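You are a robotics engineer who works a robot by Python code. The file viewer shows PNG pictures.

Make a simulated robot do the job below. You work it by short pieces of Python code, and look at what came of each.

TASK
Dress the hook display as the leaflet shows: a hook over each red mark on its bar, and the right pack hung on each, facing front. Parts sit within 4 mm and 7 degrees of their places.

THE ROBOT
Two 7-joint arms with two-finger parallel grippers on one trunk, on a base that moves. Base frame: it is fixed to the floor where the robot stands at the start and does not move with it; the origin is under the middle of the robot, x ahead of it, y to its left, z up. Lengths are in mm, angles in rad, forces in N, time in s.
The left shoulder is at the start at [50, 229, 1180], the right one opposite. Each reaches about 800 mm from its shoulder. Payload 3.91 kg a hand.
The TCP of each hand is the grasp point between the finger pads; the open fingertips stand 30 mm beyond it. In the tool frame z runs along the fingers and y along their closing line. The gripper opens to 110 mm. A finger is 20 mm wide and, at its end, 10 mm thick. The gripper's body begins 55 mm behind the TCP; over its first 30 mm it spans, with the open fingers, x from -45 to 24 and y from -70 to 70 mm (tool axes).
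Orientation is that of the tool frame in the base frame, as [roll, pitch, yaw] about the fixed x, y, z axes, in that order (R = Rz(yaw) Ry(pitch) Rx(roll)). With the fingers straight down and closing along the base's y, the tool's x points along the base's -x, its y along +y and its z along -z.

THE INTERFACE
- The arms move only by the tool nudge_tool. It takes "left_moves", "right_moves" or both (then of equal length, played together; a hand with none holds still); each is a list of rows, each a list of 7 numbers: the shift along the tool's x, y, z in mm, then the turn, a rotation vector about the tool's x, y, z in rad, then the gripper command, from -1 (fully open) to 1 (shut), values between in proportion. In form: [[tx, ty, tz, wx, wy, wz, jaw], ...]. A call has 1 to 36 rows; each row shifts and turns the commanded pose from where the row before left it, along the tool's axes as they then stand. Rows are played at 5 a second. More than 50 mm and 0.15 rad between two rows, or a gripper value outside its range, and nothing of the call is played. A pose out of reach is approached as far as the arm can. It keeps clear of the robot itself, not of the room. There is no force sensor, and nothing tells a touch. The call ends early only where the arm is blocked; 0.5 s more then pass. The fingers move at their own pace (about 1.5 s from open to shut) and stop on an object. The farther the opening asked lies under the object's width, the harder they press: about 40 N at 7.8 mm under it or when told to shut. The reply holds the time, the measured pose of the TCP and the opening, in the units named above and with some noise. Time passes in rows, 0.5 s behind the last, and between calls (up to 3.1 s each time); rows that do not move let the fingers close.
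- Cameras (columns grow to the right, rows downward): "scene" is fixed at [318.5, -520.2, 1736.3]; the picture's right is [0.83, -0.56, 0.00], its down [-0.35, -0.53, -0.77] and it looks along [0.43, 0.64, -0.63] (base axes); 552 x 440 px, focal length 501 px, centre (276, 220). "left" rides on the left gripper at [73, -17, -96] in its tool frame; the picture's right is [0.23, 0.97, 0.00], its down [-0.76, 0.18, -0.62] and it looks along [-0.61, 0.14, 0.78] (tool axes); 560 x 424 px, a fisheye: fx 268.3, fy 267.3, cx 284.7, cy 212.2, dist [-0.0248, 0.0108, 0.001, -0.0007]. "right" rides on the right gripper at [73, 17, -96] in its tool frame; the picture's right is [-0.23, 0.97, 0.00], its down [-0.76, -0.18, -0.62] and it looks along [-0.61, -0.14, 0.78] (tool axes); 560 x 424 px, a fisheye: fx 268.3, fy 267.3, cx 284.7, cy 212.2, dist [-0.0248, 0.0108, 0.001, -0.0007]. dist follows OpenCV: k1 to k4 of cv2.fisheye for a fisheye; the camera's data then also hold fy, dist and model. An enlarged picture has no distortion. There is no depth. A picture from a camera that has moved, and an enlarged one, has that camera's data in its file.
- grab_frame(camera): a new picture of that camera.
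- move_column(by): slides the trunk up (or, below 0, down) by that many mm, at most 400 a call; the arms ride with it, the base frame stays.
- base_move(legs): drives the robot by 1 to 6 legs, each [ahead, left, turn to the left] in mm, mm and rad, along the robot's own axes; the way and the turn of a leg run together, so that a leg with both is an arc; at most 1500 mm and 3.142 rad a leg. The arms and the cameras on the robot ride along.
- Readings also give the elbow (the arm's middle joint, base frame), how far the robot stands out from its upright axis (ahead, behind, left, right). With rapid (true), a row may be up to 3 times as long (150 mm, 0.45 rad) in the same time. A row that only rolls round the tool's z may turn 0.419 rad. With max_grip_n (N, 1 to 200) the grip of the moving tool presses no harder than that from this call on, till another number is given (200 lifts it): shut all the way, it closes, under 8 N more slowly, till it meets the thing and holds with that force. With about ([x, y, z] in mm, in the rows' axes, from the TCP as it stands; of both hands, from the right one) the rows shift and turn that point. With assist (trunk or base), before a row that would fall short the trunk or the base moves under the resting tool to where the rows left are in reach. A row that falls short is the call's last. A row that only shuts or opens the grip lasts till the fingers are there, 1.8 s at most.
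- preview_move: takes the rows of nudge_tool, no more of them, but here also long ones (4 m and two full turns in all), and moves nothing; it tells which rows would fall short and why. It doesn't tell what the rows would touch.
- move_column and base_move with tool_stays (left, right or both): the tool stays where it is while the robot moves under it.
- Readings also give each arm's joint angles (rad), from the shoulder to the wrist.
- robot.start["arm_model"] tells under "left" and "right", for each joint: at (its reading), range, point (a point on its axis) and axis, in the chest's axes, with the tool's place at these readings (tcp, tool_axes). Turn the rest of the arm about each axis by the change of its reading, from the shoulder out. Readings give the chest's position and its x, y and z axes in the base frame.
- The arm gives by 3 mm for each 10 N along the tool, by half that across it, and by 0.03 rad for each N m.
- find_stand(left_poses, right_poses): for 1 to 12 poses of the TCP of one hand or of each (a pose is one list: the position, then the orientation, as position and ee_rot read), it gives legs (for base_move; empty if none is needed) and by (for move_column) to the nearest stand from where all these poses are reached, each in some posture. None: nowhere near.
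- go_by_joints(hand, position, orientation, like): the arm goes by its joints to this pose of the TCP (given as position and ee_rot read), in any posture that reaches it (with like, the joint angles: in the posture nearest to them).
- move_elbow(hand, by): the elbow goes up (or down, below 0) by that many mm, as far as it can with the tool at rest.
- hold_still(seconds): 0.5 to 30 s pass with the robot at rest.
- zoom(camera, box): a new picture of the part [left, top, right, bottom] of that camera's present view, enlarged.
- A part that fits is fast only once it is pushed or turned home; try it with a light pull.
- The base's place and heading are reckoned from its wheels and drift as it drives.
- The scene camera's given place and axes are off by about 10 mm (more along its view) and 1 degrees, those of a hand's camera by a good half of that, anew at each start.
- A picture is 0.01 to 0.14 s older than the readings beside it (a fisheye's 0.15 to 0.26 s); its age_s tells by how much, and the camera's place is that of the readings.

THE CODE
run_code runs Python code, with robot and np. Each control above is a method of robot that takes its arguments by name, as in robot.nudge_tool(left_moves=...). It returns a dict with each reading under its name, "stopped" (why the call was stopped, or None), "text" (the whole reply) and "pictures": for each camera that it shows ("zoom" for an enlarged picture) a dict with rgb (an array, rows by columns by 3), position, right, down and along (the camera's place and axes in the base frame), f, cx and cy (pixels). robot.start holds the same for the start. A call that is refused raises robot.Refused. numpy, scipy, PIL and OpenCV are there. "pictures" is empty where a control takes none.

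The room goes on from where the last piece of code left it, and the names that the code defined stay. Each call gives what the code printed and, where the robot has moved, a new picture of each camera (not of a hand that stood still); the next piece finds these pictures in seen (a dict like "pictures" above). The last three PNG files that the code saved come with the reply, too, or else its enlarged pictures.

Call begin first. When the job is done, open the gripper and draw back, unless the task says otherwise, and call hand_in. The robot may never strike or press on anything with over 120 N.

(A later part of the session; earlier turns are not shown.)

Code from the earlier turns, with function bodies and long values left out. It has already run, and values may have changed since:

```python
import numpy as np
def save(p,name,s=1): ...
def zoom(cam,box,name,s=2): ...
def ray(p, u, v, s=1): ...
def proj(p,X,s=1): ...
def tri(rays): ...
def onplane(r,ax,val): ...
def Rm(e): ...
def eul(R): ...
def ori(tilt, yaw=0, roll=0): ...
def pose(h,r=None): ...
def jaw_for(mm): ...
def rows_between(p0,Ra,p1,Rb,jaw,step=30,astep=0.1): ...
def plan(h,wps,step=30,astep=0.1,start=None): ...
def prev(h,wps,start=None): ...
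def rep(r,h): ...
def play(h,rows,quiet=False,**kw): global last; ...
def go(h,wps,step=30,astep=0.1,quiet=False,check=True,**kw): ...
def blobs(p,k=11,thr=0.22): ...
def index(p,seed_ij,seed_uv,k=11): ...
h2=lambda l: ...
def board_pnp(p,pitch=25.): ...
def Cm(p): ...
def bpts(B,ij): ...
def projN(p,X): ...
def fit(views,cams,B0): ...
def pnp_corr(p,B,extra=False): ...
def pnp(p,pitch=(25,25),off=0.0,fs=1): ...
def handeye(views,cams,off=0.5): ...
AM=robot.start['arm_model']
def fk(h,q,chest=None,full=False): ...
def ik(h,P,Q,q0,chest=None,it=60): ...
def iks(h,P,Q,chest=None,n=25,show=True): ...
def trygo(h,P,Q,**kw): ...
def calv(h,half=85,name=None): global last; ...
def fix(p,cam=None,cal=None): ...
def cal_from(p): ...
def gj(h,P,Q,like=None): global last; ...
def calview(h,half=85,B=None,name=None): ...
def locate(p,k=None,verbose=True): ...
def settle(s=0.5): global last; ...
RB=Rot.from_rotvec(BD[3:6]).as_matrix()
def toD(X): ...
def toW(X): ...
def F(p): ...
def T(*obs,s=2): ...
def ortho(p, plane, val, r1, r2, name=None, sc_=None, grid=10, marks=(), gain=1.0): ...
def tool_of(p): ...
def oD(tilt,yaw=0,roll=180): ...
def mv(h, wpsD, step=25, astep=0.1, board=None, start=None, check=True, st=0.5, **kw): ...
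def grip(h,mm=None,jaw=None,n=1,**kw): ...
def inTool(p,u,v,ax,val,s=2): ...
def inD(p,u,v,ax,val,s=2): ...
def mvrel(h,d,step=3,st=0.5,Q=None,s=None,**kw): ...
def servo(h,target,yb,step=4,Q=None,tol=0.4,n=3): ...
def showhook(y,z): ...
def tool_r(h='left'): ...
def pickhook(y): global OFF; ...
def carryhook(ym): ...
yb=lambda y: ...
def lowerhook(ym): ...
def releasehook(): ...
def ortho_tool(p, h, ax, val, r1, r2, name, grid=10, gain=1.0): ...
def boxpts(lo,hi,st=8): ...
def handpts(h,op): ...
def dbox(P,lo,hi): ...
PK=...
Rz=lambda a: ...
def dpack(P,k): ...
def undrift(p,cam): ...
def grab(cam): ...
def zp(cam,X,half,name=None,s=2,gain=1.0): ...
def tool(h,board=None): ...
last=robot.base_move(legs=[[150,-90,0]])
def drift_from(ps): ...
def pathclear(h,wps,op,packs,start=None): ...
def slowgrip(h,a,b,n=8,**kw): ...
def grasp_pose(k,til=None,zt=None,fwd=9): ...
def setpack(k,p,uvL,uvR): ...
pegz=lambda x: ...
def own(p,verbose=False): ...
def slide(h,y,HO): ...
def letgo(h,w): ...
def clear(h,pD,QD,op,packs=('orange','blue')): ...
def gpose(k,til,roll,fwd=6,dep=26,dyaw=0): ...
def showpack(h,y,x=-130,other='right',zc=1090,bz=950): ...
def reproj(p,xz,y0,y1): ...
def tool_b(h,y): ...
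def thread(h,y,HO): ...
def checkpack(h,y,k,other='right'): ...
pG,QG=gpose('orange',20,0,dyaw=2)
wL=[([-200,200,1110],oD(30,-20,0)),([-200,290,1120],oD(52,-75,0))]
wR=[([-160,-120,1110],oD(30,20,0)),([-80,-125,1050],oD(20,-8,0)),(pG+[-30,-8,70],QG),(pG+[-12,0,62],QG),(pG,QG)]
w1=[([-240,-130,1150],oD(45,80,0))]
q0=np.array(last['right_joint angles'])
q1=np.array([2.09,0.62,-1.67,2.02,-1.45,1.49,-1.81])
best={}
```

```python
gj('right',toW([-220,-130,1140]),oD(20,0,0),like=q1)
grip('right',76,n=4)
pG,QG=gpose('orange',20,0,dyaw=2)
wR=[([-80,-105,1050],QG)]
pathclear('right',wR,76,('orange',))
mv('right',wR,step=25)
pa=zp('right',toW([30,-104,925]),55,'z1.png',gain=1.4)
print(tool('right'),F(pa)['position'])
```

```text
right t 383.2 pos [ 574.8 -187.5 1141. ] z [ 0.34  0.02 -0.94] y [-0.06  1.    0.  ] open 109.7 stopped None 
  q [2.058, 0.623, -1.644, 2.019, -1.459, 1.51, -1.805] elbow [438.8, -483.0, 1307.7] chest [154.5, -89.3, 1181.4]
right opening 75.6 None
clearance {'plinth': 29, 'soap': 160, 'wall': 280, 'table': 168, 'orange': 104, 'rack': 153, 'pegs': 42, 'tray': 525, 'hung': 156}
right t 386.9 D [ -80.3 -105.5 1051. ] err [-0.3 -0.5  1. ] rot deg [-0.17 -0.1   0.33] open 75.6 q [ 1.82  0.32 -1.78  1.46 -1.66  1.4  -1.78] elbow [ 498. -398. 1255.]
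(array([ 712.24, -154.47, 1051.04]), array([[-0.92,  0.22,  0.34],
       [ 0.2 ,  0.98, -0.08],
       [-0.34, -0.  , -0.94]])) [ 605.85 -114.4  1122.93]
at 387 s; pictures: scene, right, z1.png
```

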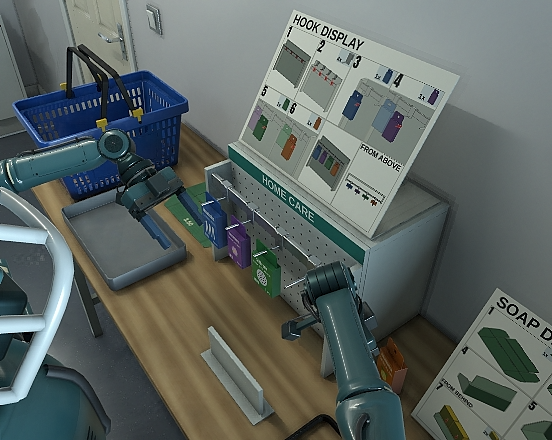

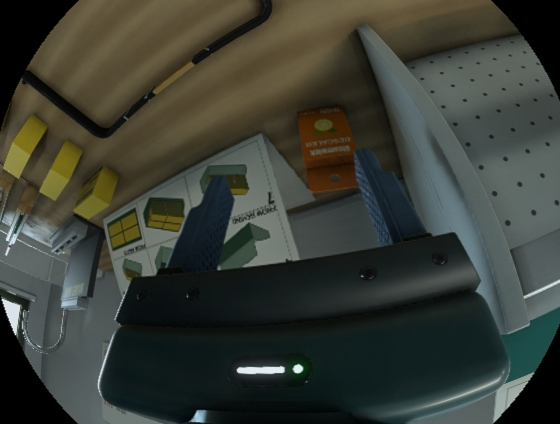

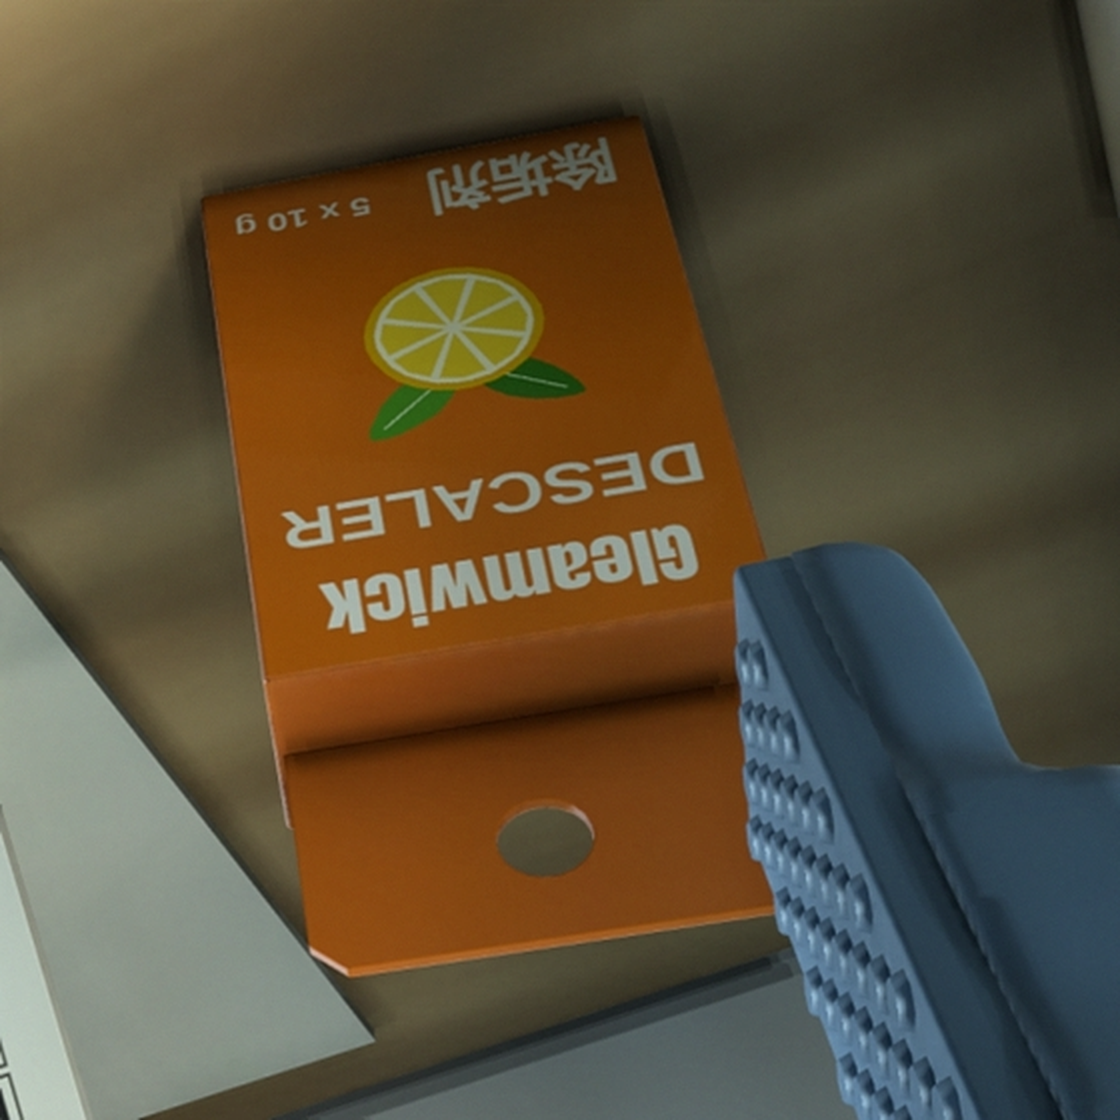

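```python
pb=zp('right',toW([0,80,980]),70,'z2.png');print(own(pb,True));
A=inD(pa,640,116,2,850);B_=inD(pa,202,197,2,850);print('no own',A,B_,np.linalg.norm(A-B_),np.degrees(np.arctan2(-(A-B_)[0],(A-B_)[1])))
pa['own']=pb['own']
A=inD(pa,640,116,2,850);B_=inD(pa,202,197,2,850);w=A-B_;yw=np.degrees(np.arctan2(-w[0],w[1]));print('own',A,B_,np.linalg.norm(w),yw,(A+B_)/2+Rz(yw)[:,0]*13.5)
print(inD(pa,268,682,2,936.3),inD(pa,545,840,2,954.8), toD(tool_of(pb)[0]),toD(tool('right')[0]))
for til in (20,):
    pG,QG=gpose('orange',til,0,dyaw=2)
    q,e,m,el=ik('right',toW(pG),QG,last['right_joint angles'])
    P,Q,pts,axs=fk('right',q,None,True);print(q.round(2));print(np.array([toD(p) for p in pts]).round());print((axs@RB).round(2))
ps=zp('scene',toW([-130,-90,1200]),75,'z3.png')
```

```text
own right n 39 res 0.05 corr [ 1.27 -1.74 -0.69] [0.09 0.04 0.03]
True
no own [ 32.   -75.23 850.  ] [  13.39 -130.06  850.  ] 57.9017087009386 -18.740485395966573
own [ 30.04 -72.79 850.  ] [  11.51 -127.36  850.  ] 57.628212308657005 -18.762759066047483 [  33.56 -104.42  850.  ]
[  11.02 -126.97  936.3 ] [  32.2 -104.2  954.8] [ -81.05 -103.48 1049.82] [ -80.32 -105.51 1051.04]
[ 1.5   0.01 -1.71  0.69 -1.8   1.22 -2.17]
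[[-593. -174. 1181.]
 [-597. -238. 1181.]
 [-505. -245. 1175.]
 [-287. -241. 1158.]
 [-198. -202. 1146.]
 [ -34.  -85. 1117.]
 [ -16.  -90. 1065.]]
[[-0.06 -1.    0.  ]
 [-0.07  0.   -1.  ]
 [ 1.   -0.07 -0.07]
 [ 0.08  0.13  0.99]
 [ 0.81  0.58 -0.14]
 [-0.59  0.76 -0.28]
 [ 0.33 -0.1  -0.94]]
at 387 s; pictures: z2.png, z3.png
```

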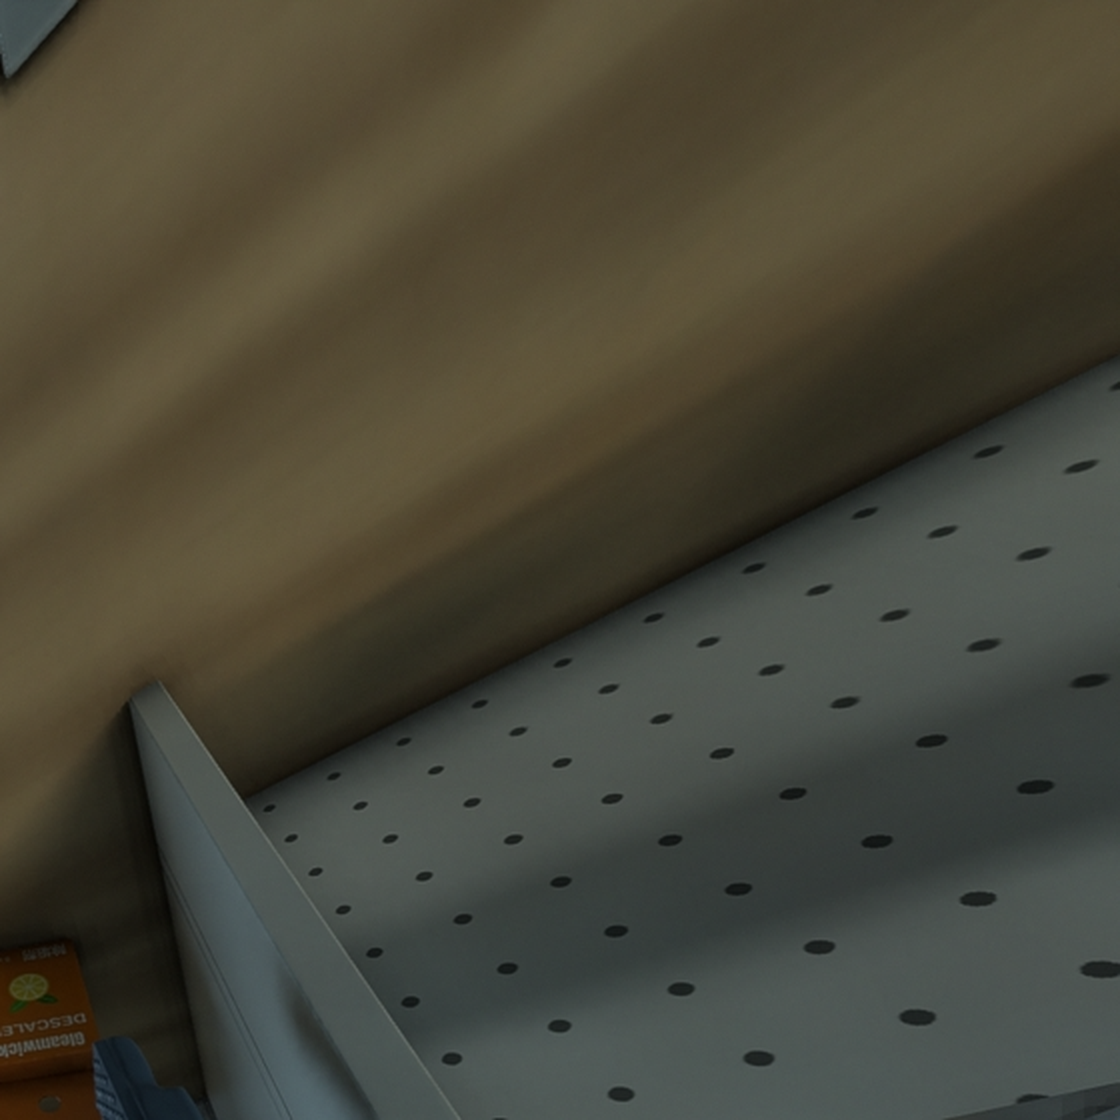

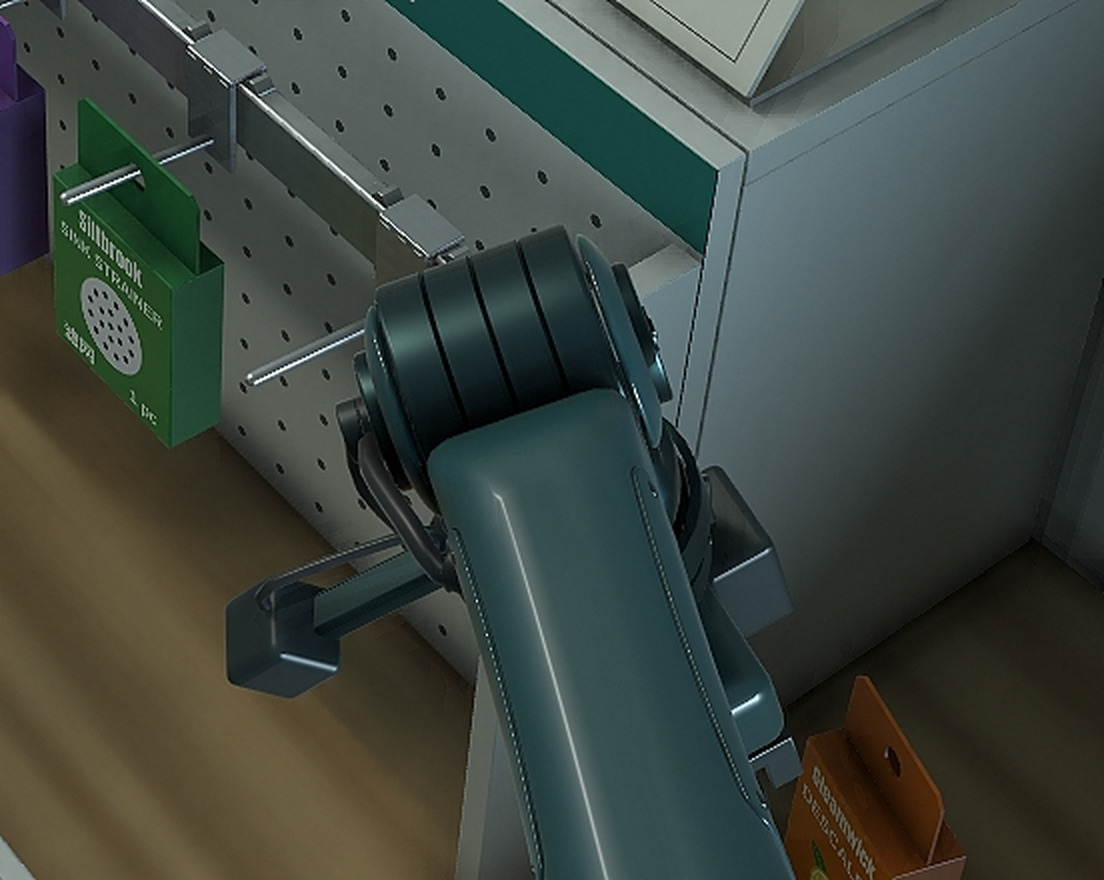

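```python
PK['orange']['c']=np.array([35.0,-106.7]);PK['orange']['yaw']=-18.7;PK['orange']['w']=57.5
pG,QG=gpose('orange',20,0,dyaw=1)
wR=[(pG+[-40,0,80],QG),(pG+[-12,2,55],QG)]
pathclear('right',wR+[(pG,QG)],76,());pathclear('right',wR,76,('orange',))
mv('right',wR,step=15)
pa=zp('right',toW([25,-104,925]),75,'z1.png',gain=1.4)
ps=zp('scene',toW([-20,-80,1090]),60,'z2.png',gain=1.3)
```

```text
clearance {'plinth': 10, 'soap': 27, 'wall': 168, 'table': 57, 'rack': 144, 'pegs': 25, 'tray': 492, 'hung': 140}
clearance {'plinth': 11, 'soap': 54, 'wall': 180, 'table': 112, 'orange': 9, 'rack': 164, 'pegs': 25, 'tray': 503, 'hung': 140}
right t 389.5 D [  20.  -100.9  994.4] err [1.1 2.6 0.9] rot deg [ 0.06 -0.04 -0.16] open 75.6 q [ 1.64  0.05 -1.79  0.8  -1.67  1.28 -2.1 ] elbow [ 518. -311. 1201.]
at 390 s; pictures: scene, right, z1.png, z2.png
```

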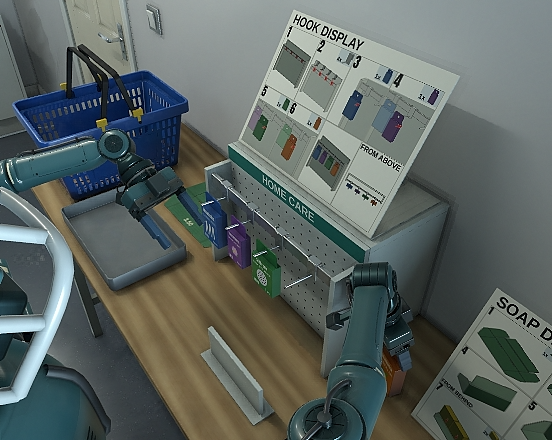

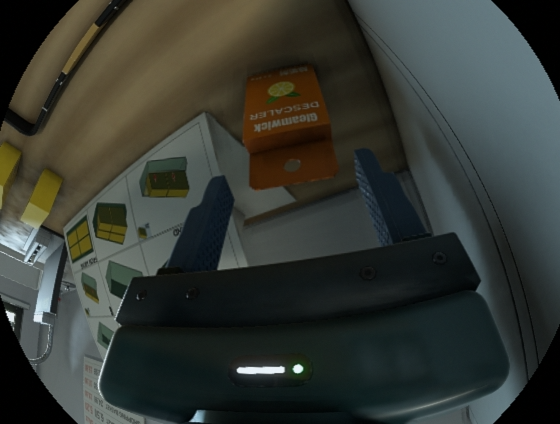

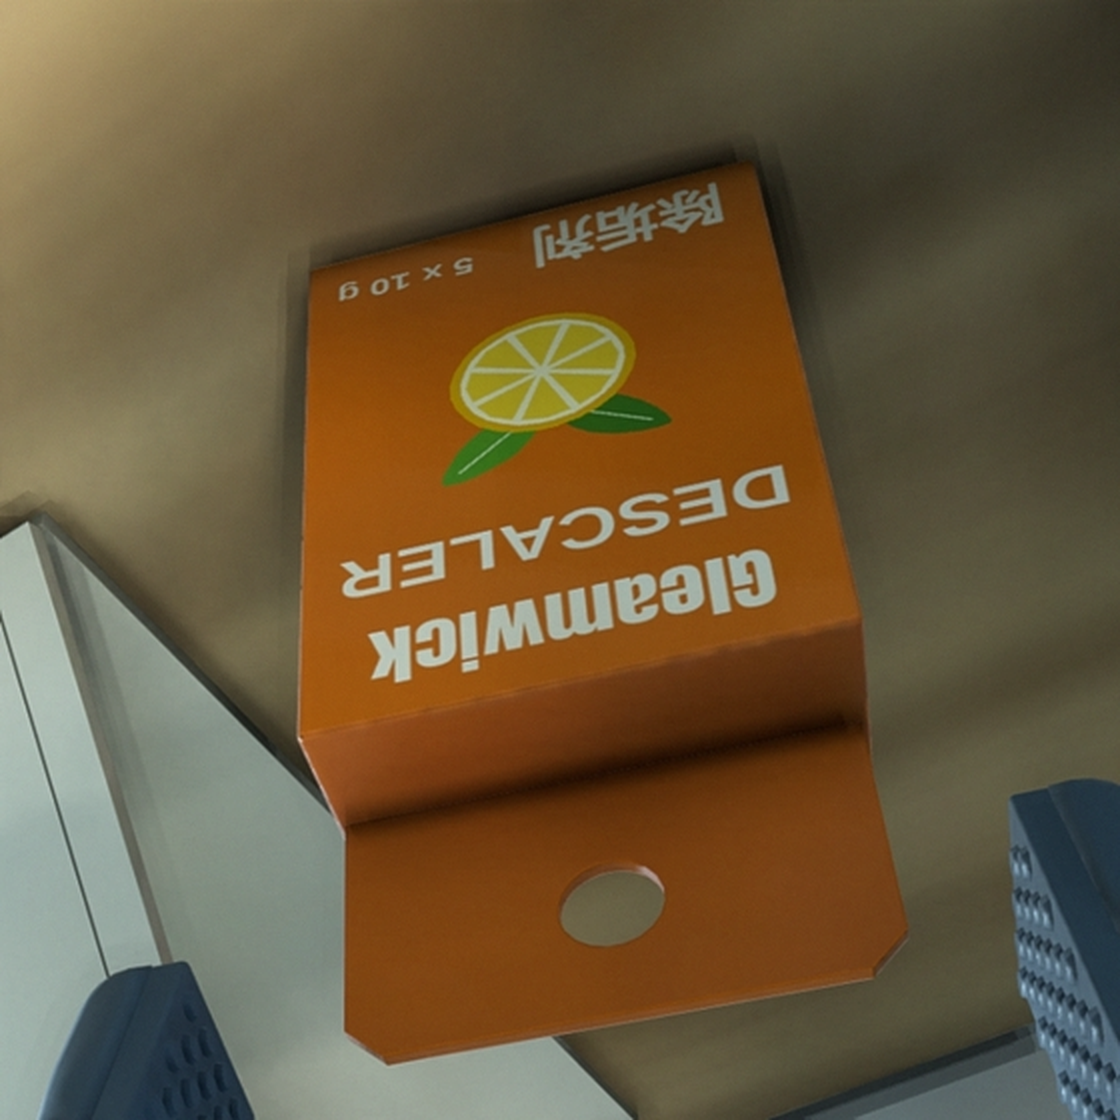

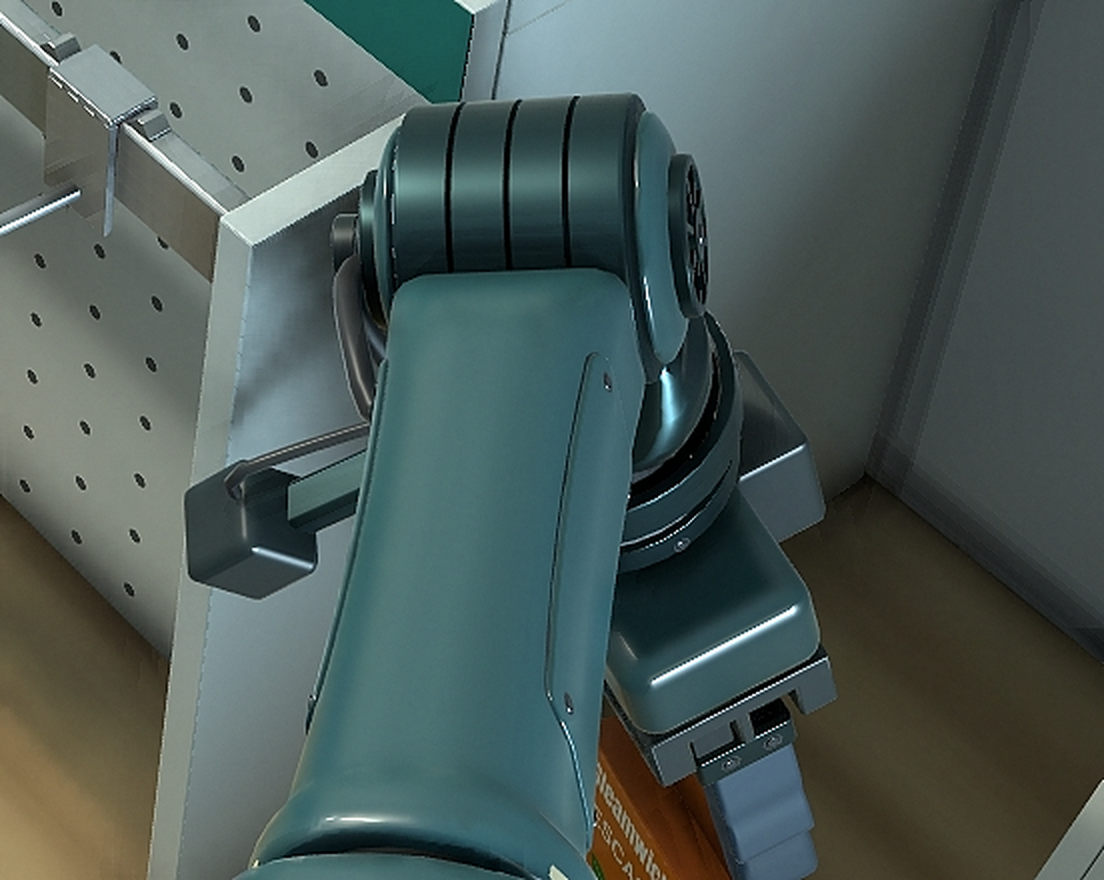

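```python
setpack('orange',pa,(861,617),(300,737))
print(inD(pa,756,162,2,850),inD(pa,310,270,2,850),inD(pa,612,908,2,954.8))
s=tool_of(pa);print(toD(s[0]),toD(tool('right')[0]))
pG,QG=gpose('orange',20,0,dyaw=0.7);print(pG)
pathclear('right',[(pG,QG)],76,('orange',),start=s)
mv('right',[(pG,QG)],step=7,start=s)
pa=zp('right',toW([25,-104,925]),105,'z1.png',gain=1.4)
ps=zp('scene',toW([-0,-80,1040]),60,'z2.png',gain=1.3)
```

```text
orange width 57.73643336609702 yaw -18.172447192651337 centre [  33.96 -105.36  936.3 ] was [  35.  -106.7] -18.7
[ 31.02 -73.68 850.  ] [  12.   -129.02  850.  ] [  34.3  -105.63  954.8 ]
[  20.03 -100.88  994.37] [  20.03 -100.88  994.37]
[  29.87 -104.15  938.49]
clearance {'plinth': 9, 'soap': 28, 'wall': 169, 'table': 57, 'orange': 9, 'rack': 143, 'pegs': 23, 'tray': 491, 'hung': 137}
right t 392.3 D [  29.8 -107.   937.5] err [-0.1 -2.8 -1. ] rot deg [0.12 0.04 0.12] open 75.6 q [ 1.53  0.   -1.81  0.67 -1.69  1.18 -2.16] elbow [ 512. -299. 1164.]
at 392 s; pictures: scene, right, z1.png, z2.png
```

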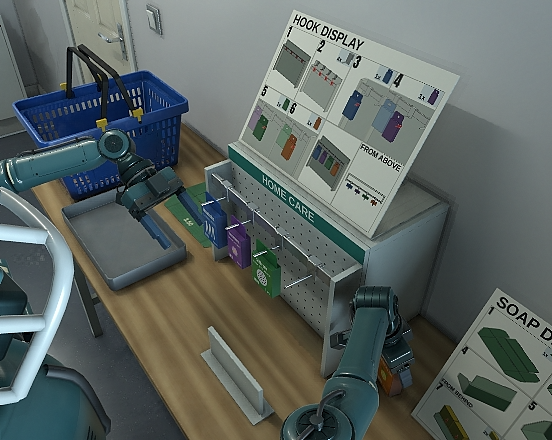

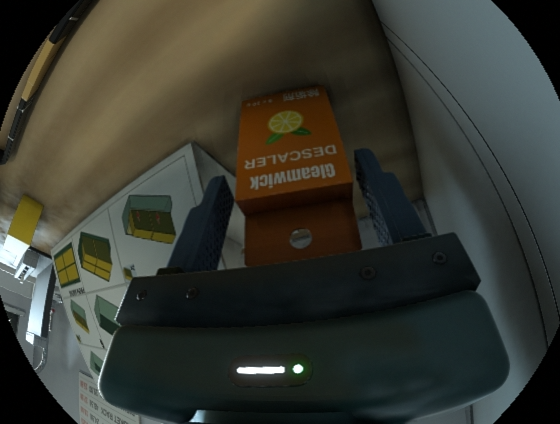

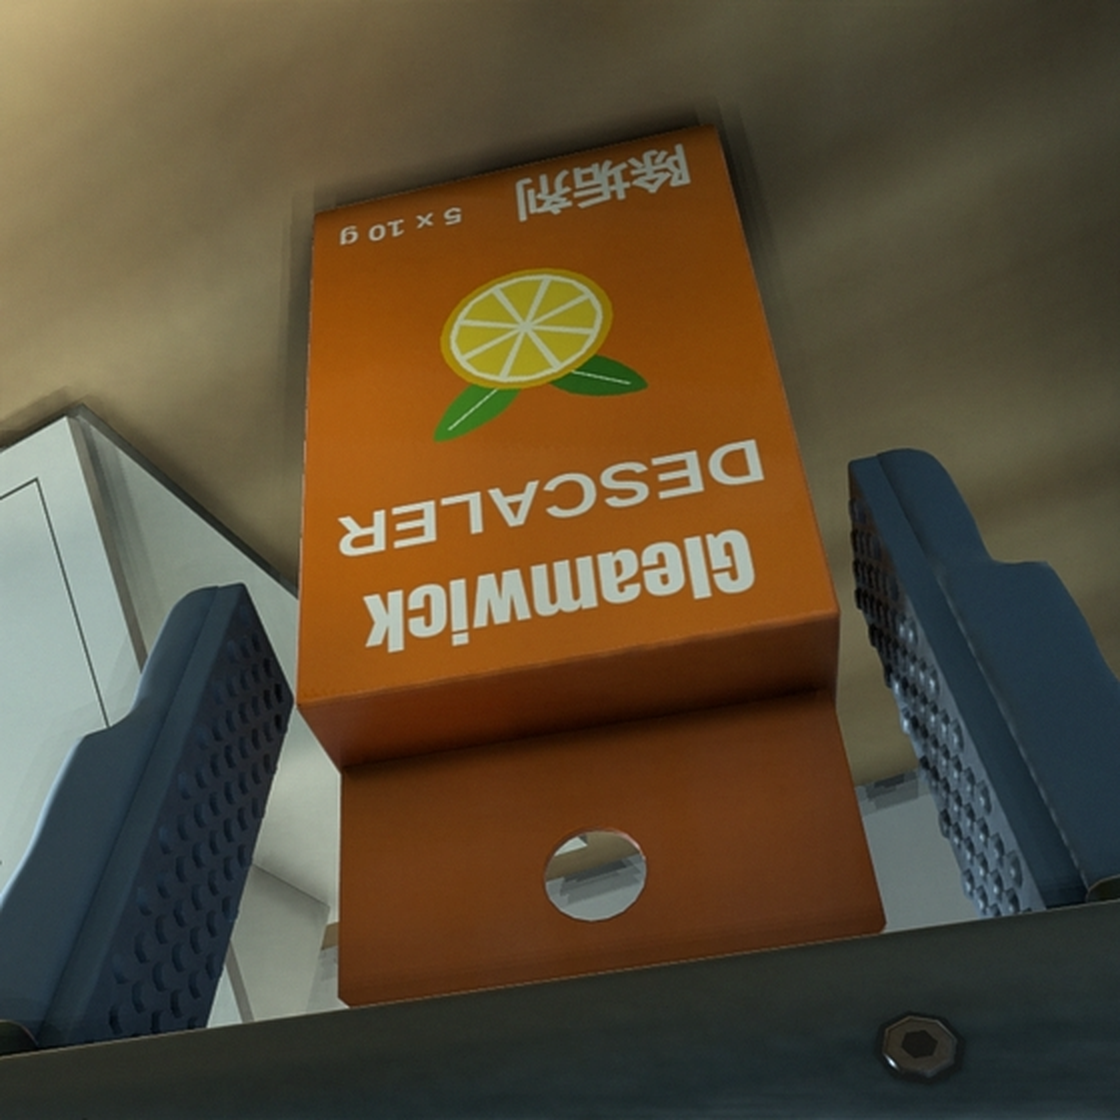

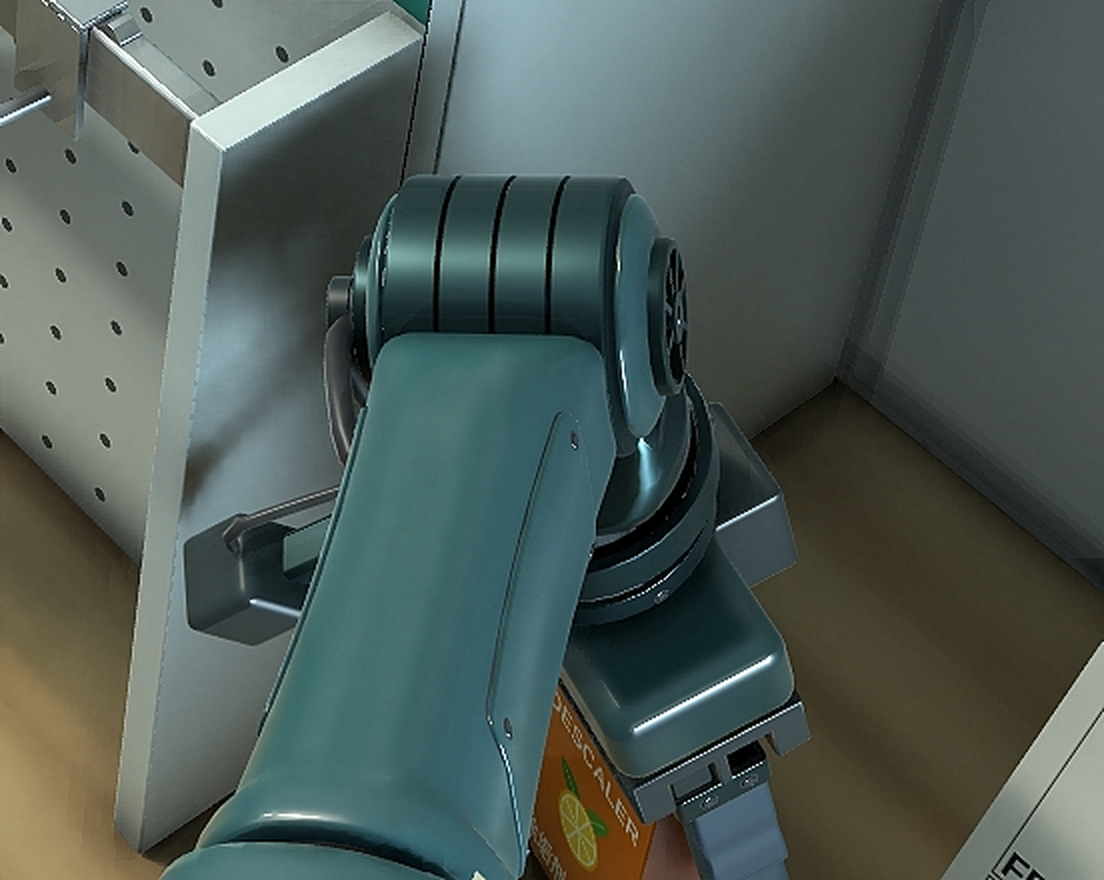

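```python
setpack('orange',pa,(838,610),(297,703))
s=tool_of(pa);pG,QG=gpose('orange',20,0,dyaw=0.7);d=pG-toD(s[0]);print(d,inD(pa,596,876,2,954.8))
assert np.abs(d).max()<4
if np.abs(d).max()>0.6: mvrel('right',d,step=1.5)
pa=zp('right',toW([25,-104,925]),105,'z1.png',gain=1.4);print(toD(tool_of(pa)[0]))
```

```text
orange width 57.00914580648554 yaw -18.27324225250721 centre [  32.62 -105.75  936.3 ] was [  33.96 -105.36] -18.172447192651337
[-1.23  2.44  0.99] [  33.19 -105.97  954.8 ]
[  29.21 -103.74  939.82]
at 393 s; pictures: scene, z1.png
```

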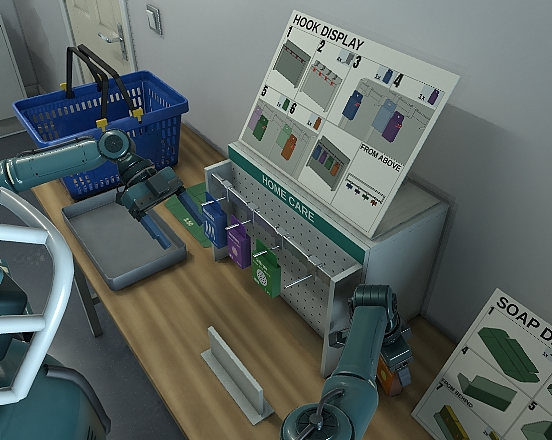

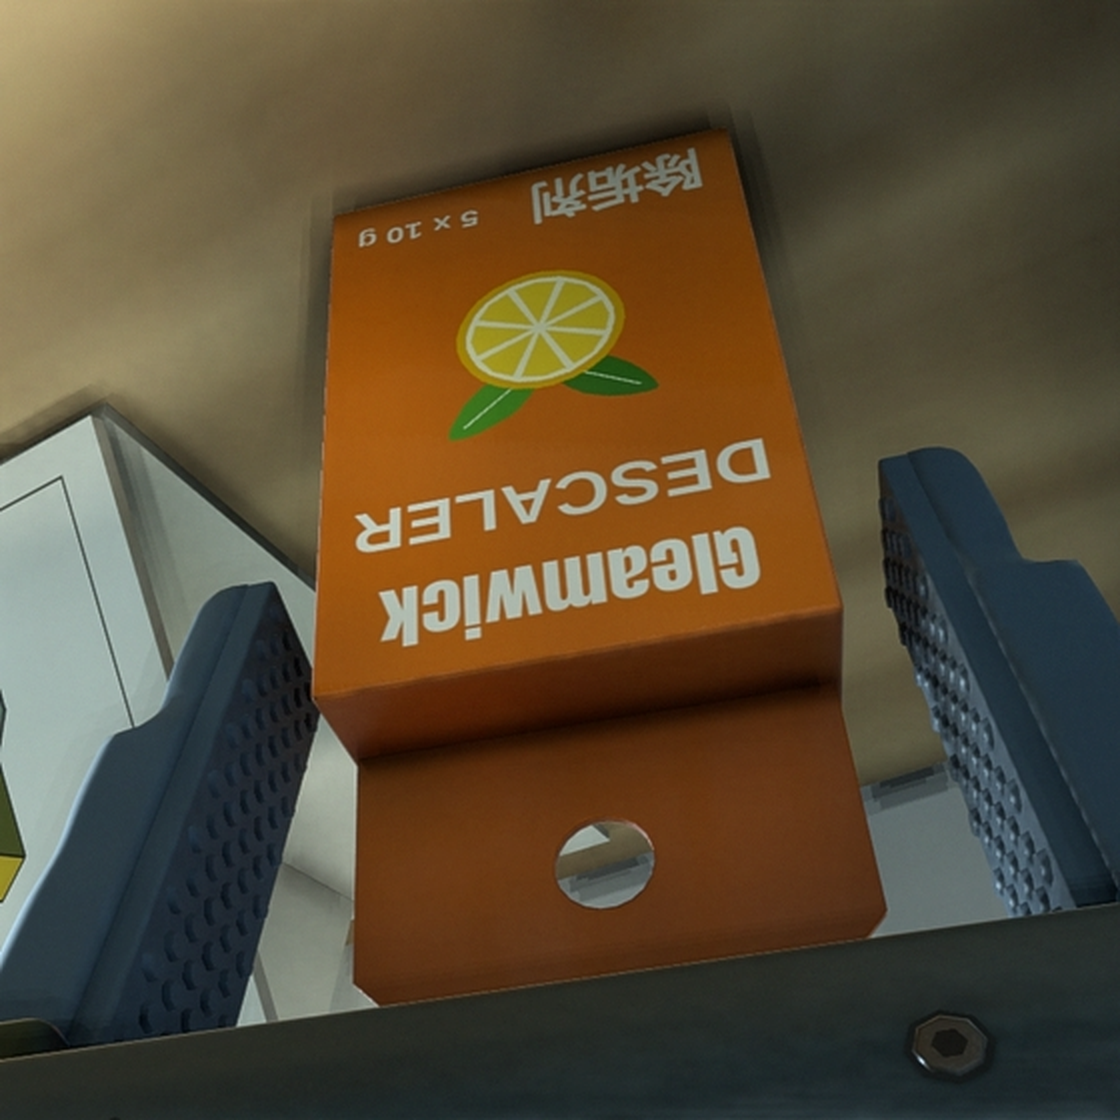

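```python
setpack('orange',pa,(841,606),(313,697))
s=tool_of(pa);pG,QG=gpose('orange',20,0,dyaw=0.7);d=pG-toD(s[0]);print(d)
assert np.abs(d).max()<2
slowgrip('right',76,50,9,max_grip_n=22);grip('right',jaw=1.0,n=2)
pa=zp('right',toW([25,-104,925]),105,'z1.png',gain=1.4);sG=tool_of(pa);print(toD(sG[0]))
mvrel('right',[-2,-3,18],step=4)
pa2=zp('right',toW([25,-104,943]),105,'z2.png',gain=1.4);print(last['right_opening'])
```

```text
orange width 57.12450318696824 yaw -18.433070542790503 centre [  33.14 -105.35  936.3 ] was [  32.62 -105.75] -18.27324225250721
[-0.15 -0.39 -1.33]
right opening 56.9 None
right opening 56.8 None
[  29.31 -103.84  939.82]
56.8
at 398 s; pictures: scene, right, z1.png, z2.png
```

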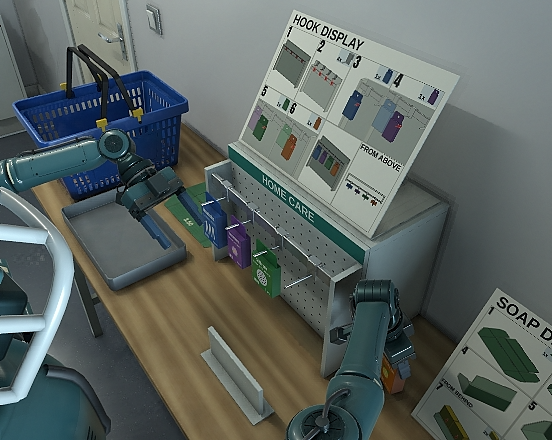

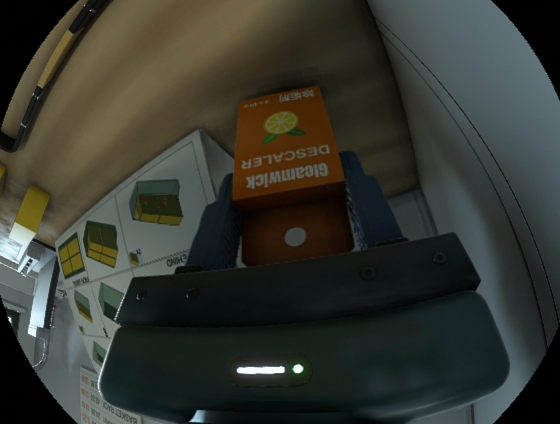

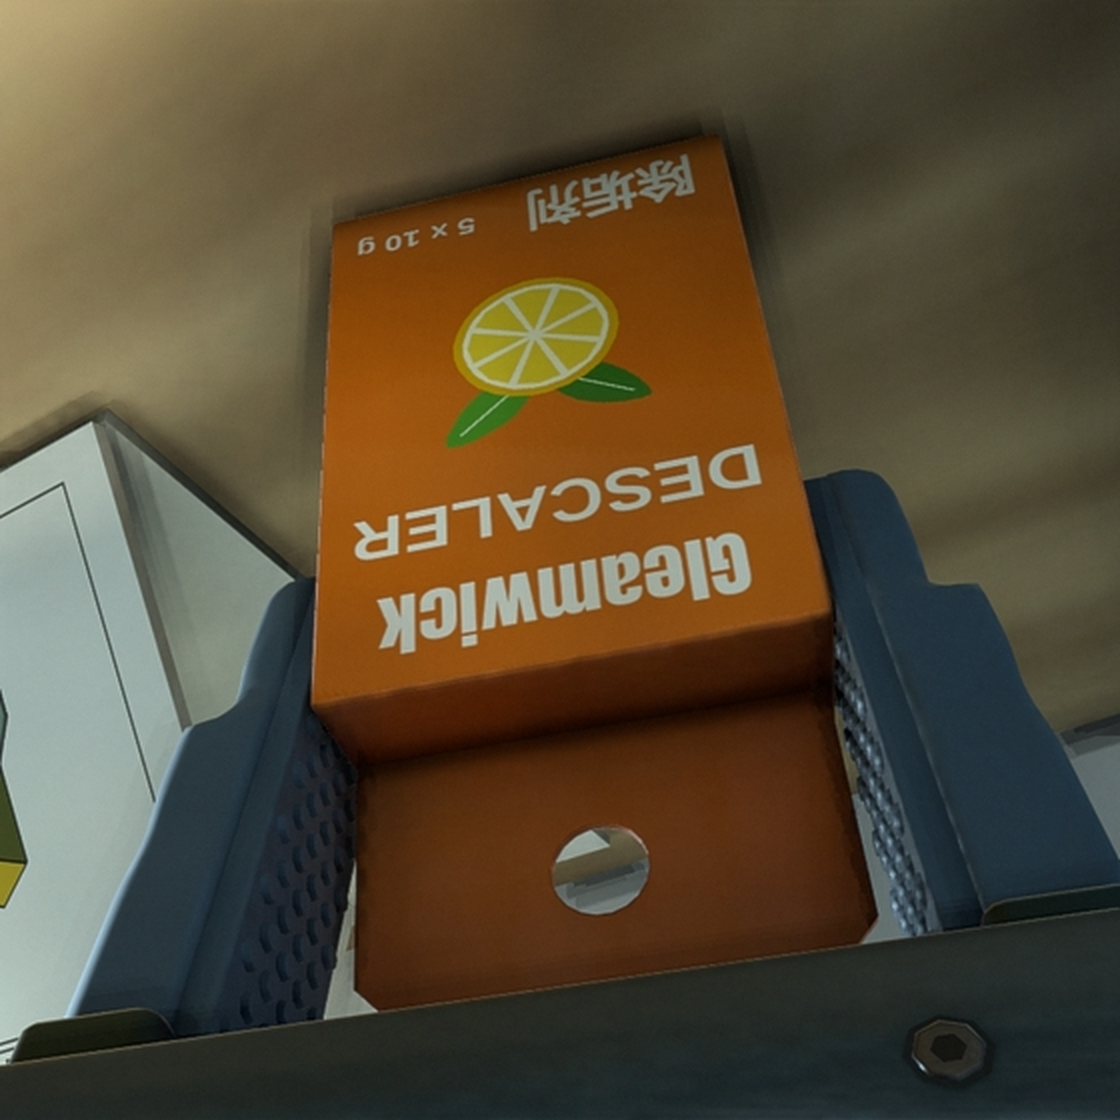

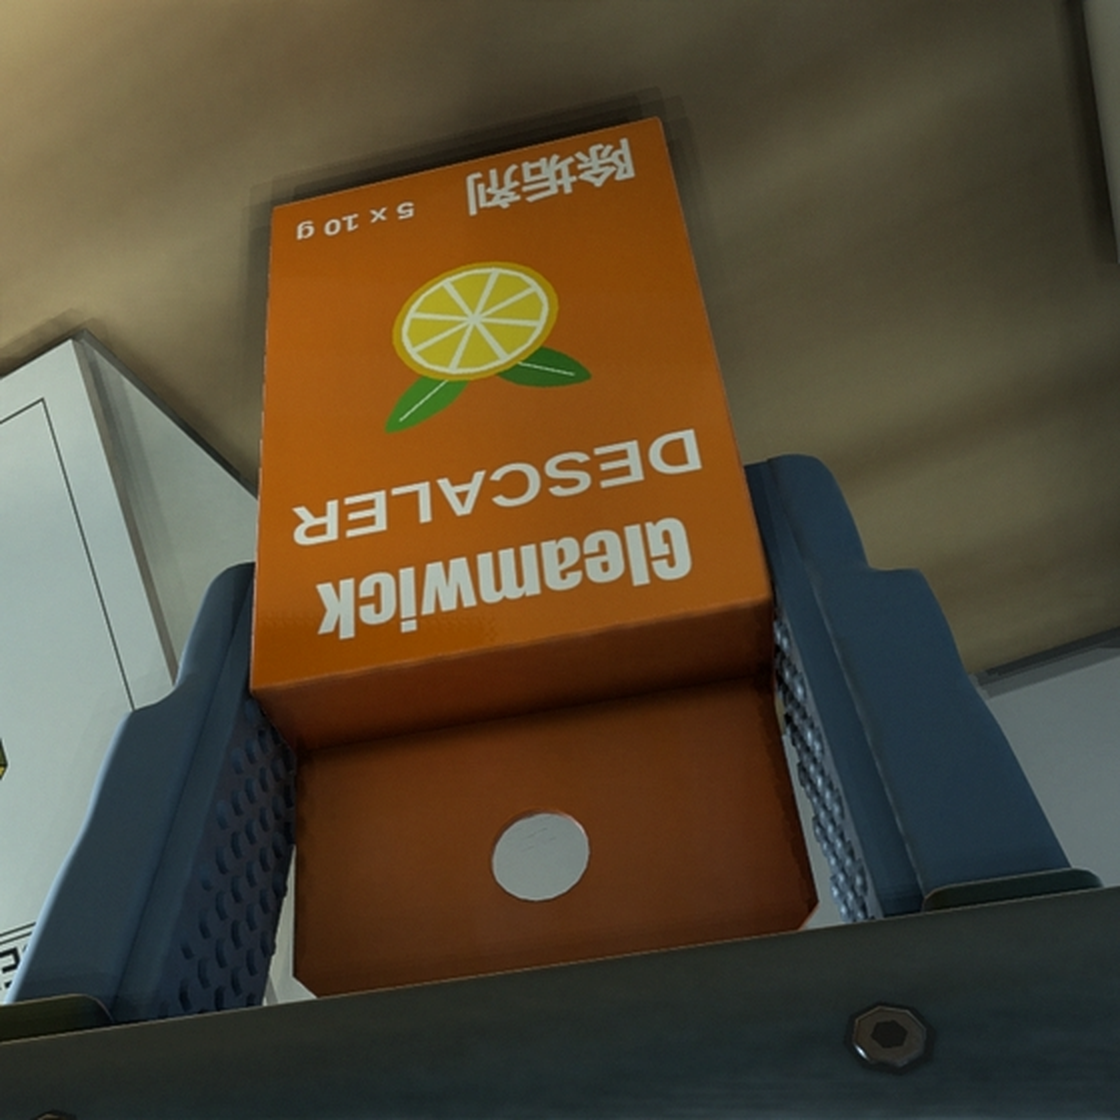

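```python
setpack('orange',pa,(832,613),(311,706))
Hh=inD(pa,601,871,2,954.8);print('hole',Hh)
QHANG=oD(20,0,0)
HT=(RB.T@sG[1]).T@(np.r_[PK['orange']['c'],954.8]-toD(sG[0]));HO=(RB.T@QHANG)@HT;print('HT',HT,'HO',HO,(RB.T@QHANG)@((RB.T@sG[1]).T@(Hh-toD(sG[0]))))
print('pack axes when hanging',((RB.T@QHANG)@(RB.T@sG[1]).T@Rz(PK['orange']['yaw'])).round(3))
QG=sG[1]
wR=[([-30,-112,1010],QG),([-110,-110,1060],oD(20,-10,0)),([-160,-80,1079],QHANG),([-160,50,1079],QHANG)]
pathclear('right',wR,58,())
mv('right',wR,step=18)
s=tool_b('right',yb(50))
```

```text
orange width 56.758586199256875 yaw -17.881435482333004 centre [  33.29 -106.03  936.3 ] was [  33.14 -105.35] -18.433070542790503
hole [  33.48 -106.03  954.8 ]
HT [ -9.32  -0.87 -12.55] HO [ 4.47 -0.87 14.98] [ 4.65 -0.8  14.98]
pack axes when hanging [[ 1.    0.01  0.  ]
 [-0.01  1.    0.  ]
 [-0.   -0.    1.  ]]
clearance {'plinth': 15, 'soap': 38, 'wall': 174, 'table': 75, 'rack': 121, 'pegs': 31, 'tray': 391, 'hung': 51}
right t 403.7 D [-157.6   50.4 1079.3] err [2.4 0.4 0.3] rot deg [ 0.16  0.09 -0.17] open 56.8 q [ 1.88  0.02 -1.68  1.47 -1.6   1.43 -1.73] elbow [ 498. -303. 1273.]
  toolD [-159.42   51.85 1078.47]
at 404 s; pictures: scene, right, 1154_zoom.png
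```

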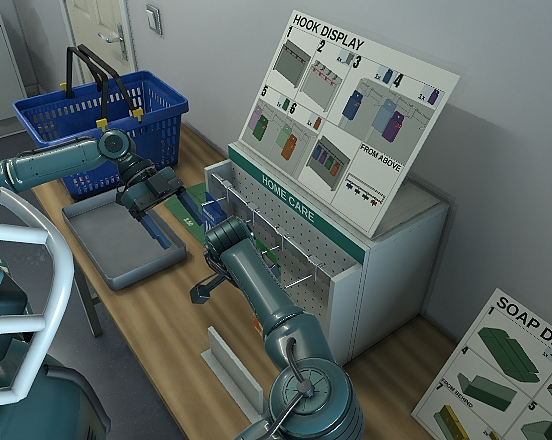

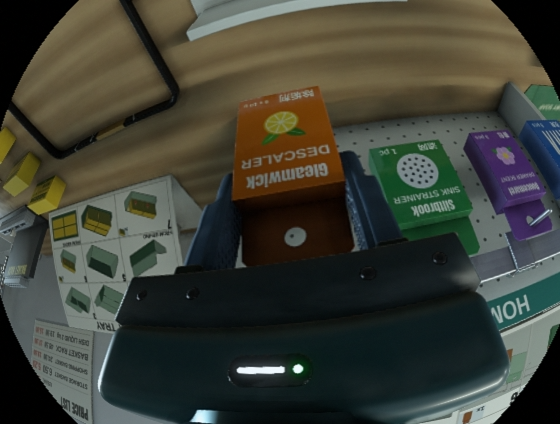

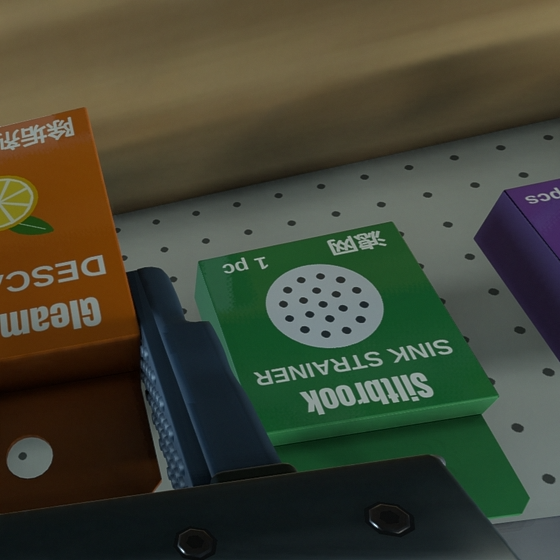

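```python
tg=np.array([-135,49.9,1094.5])-HO
print(servo('right',tg,yb(50),step=5,Q=QHANG))
pl,ps,pr,tD=showpack('right',50,-130,other='left')
save({'rgb':np.clip(pr['rgb']*1.4,0,255)},'z2.png',2)
```

```text
toolD [-159.42   51.84 1078.47]
  toolD [-139.87   50.16 1080.21]
  toolD [-139.83   50.18 1078.82]
  toolD [-139.13   50.91 1079.61]
[-139.13   50.91 1079.61]
tool D [-139.14   50.92 1079.62] rot [-0.06 -0.25  0.32]
at 408 s; pictures: scene, right, z1.png, z3.png, z2.png
```

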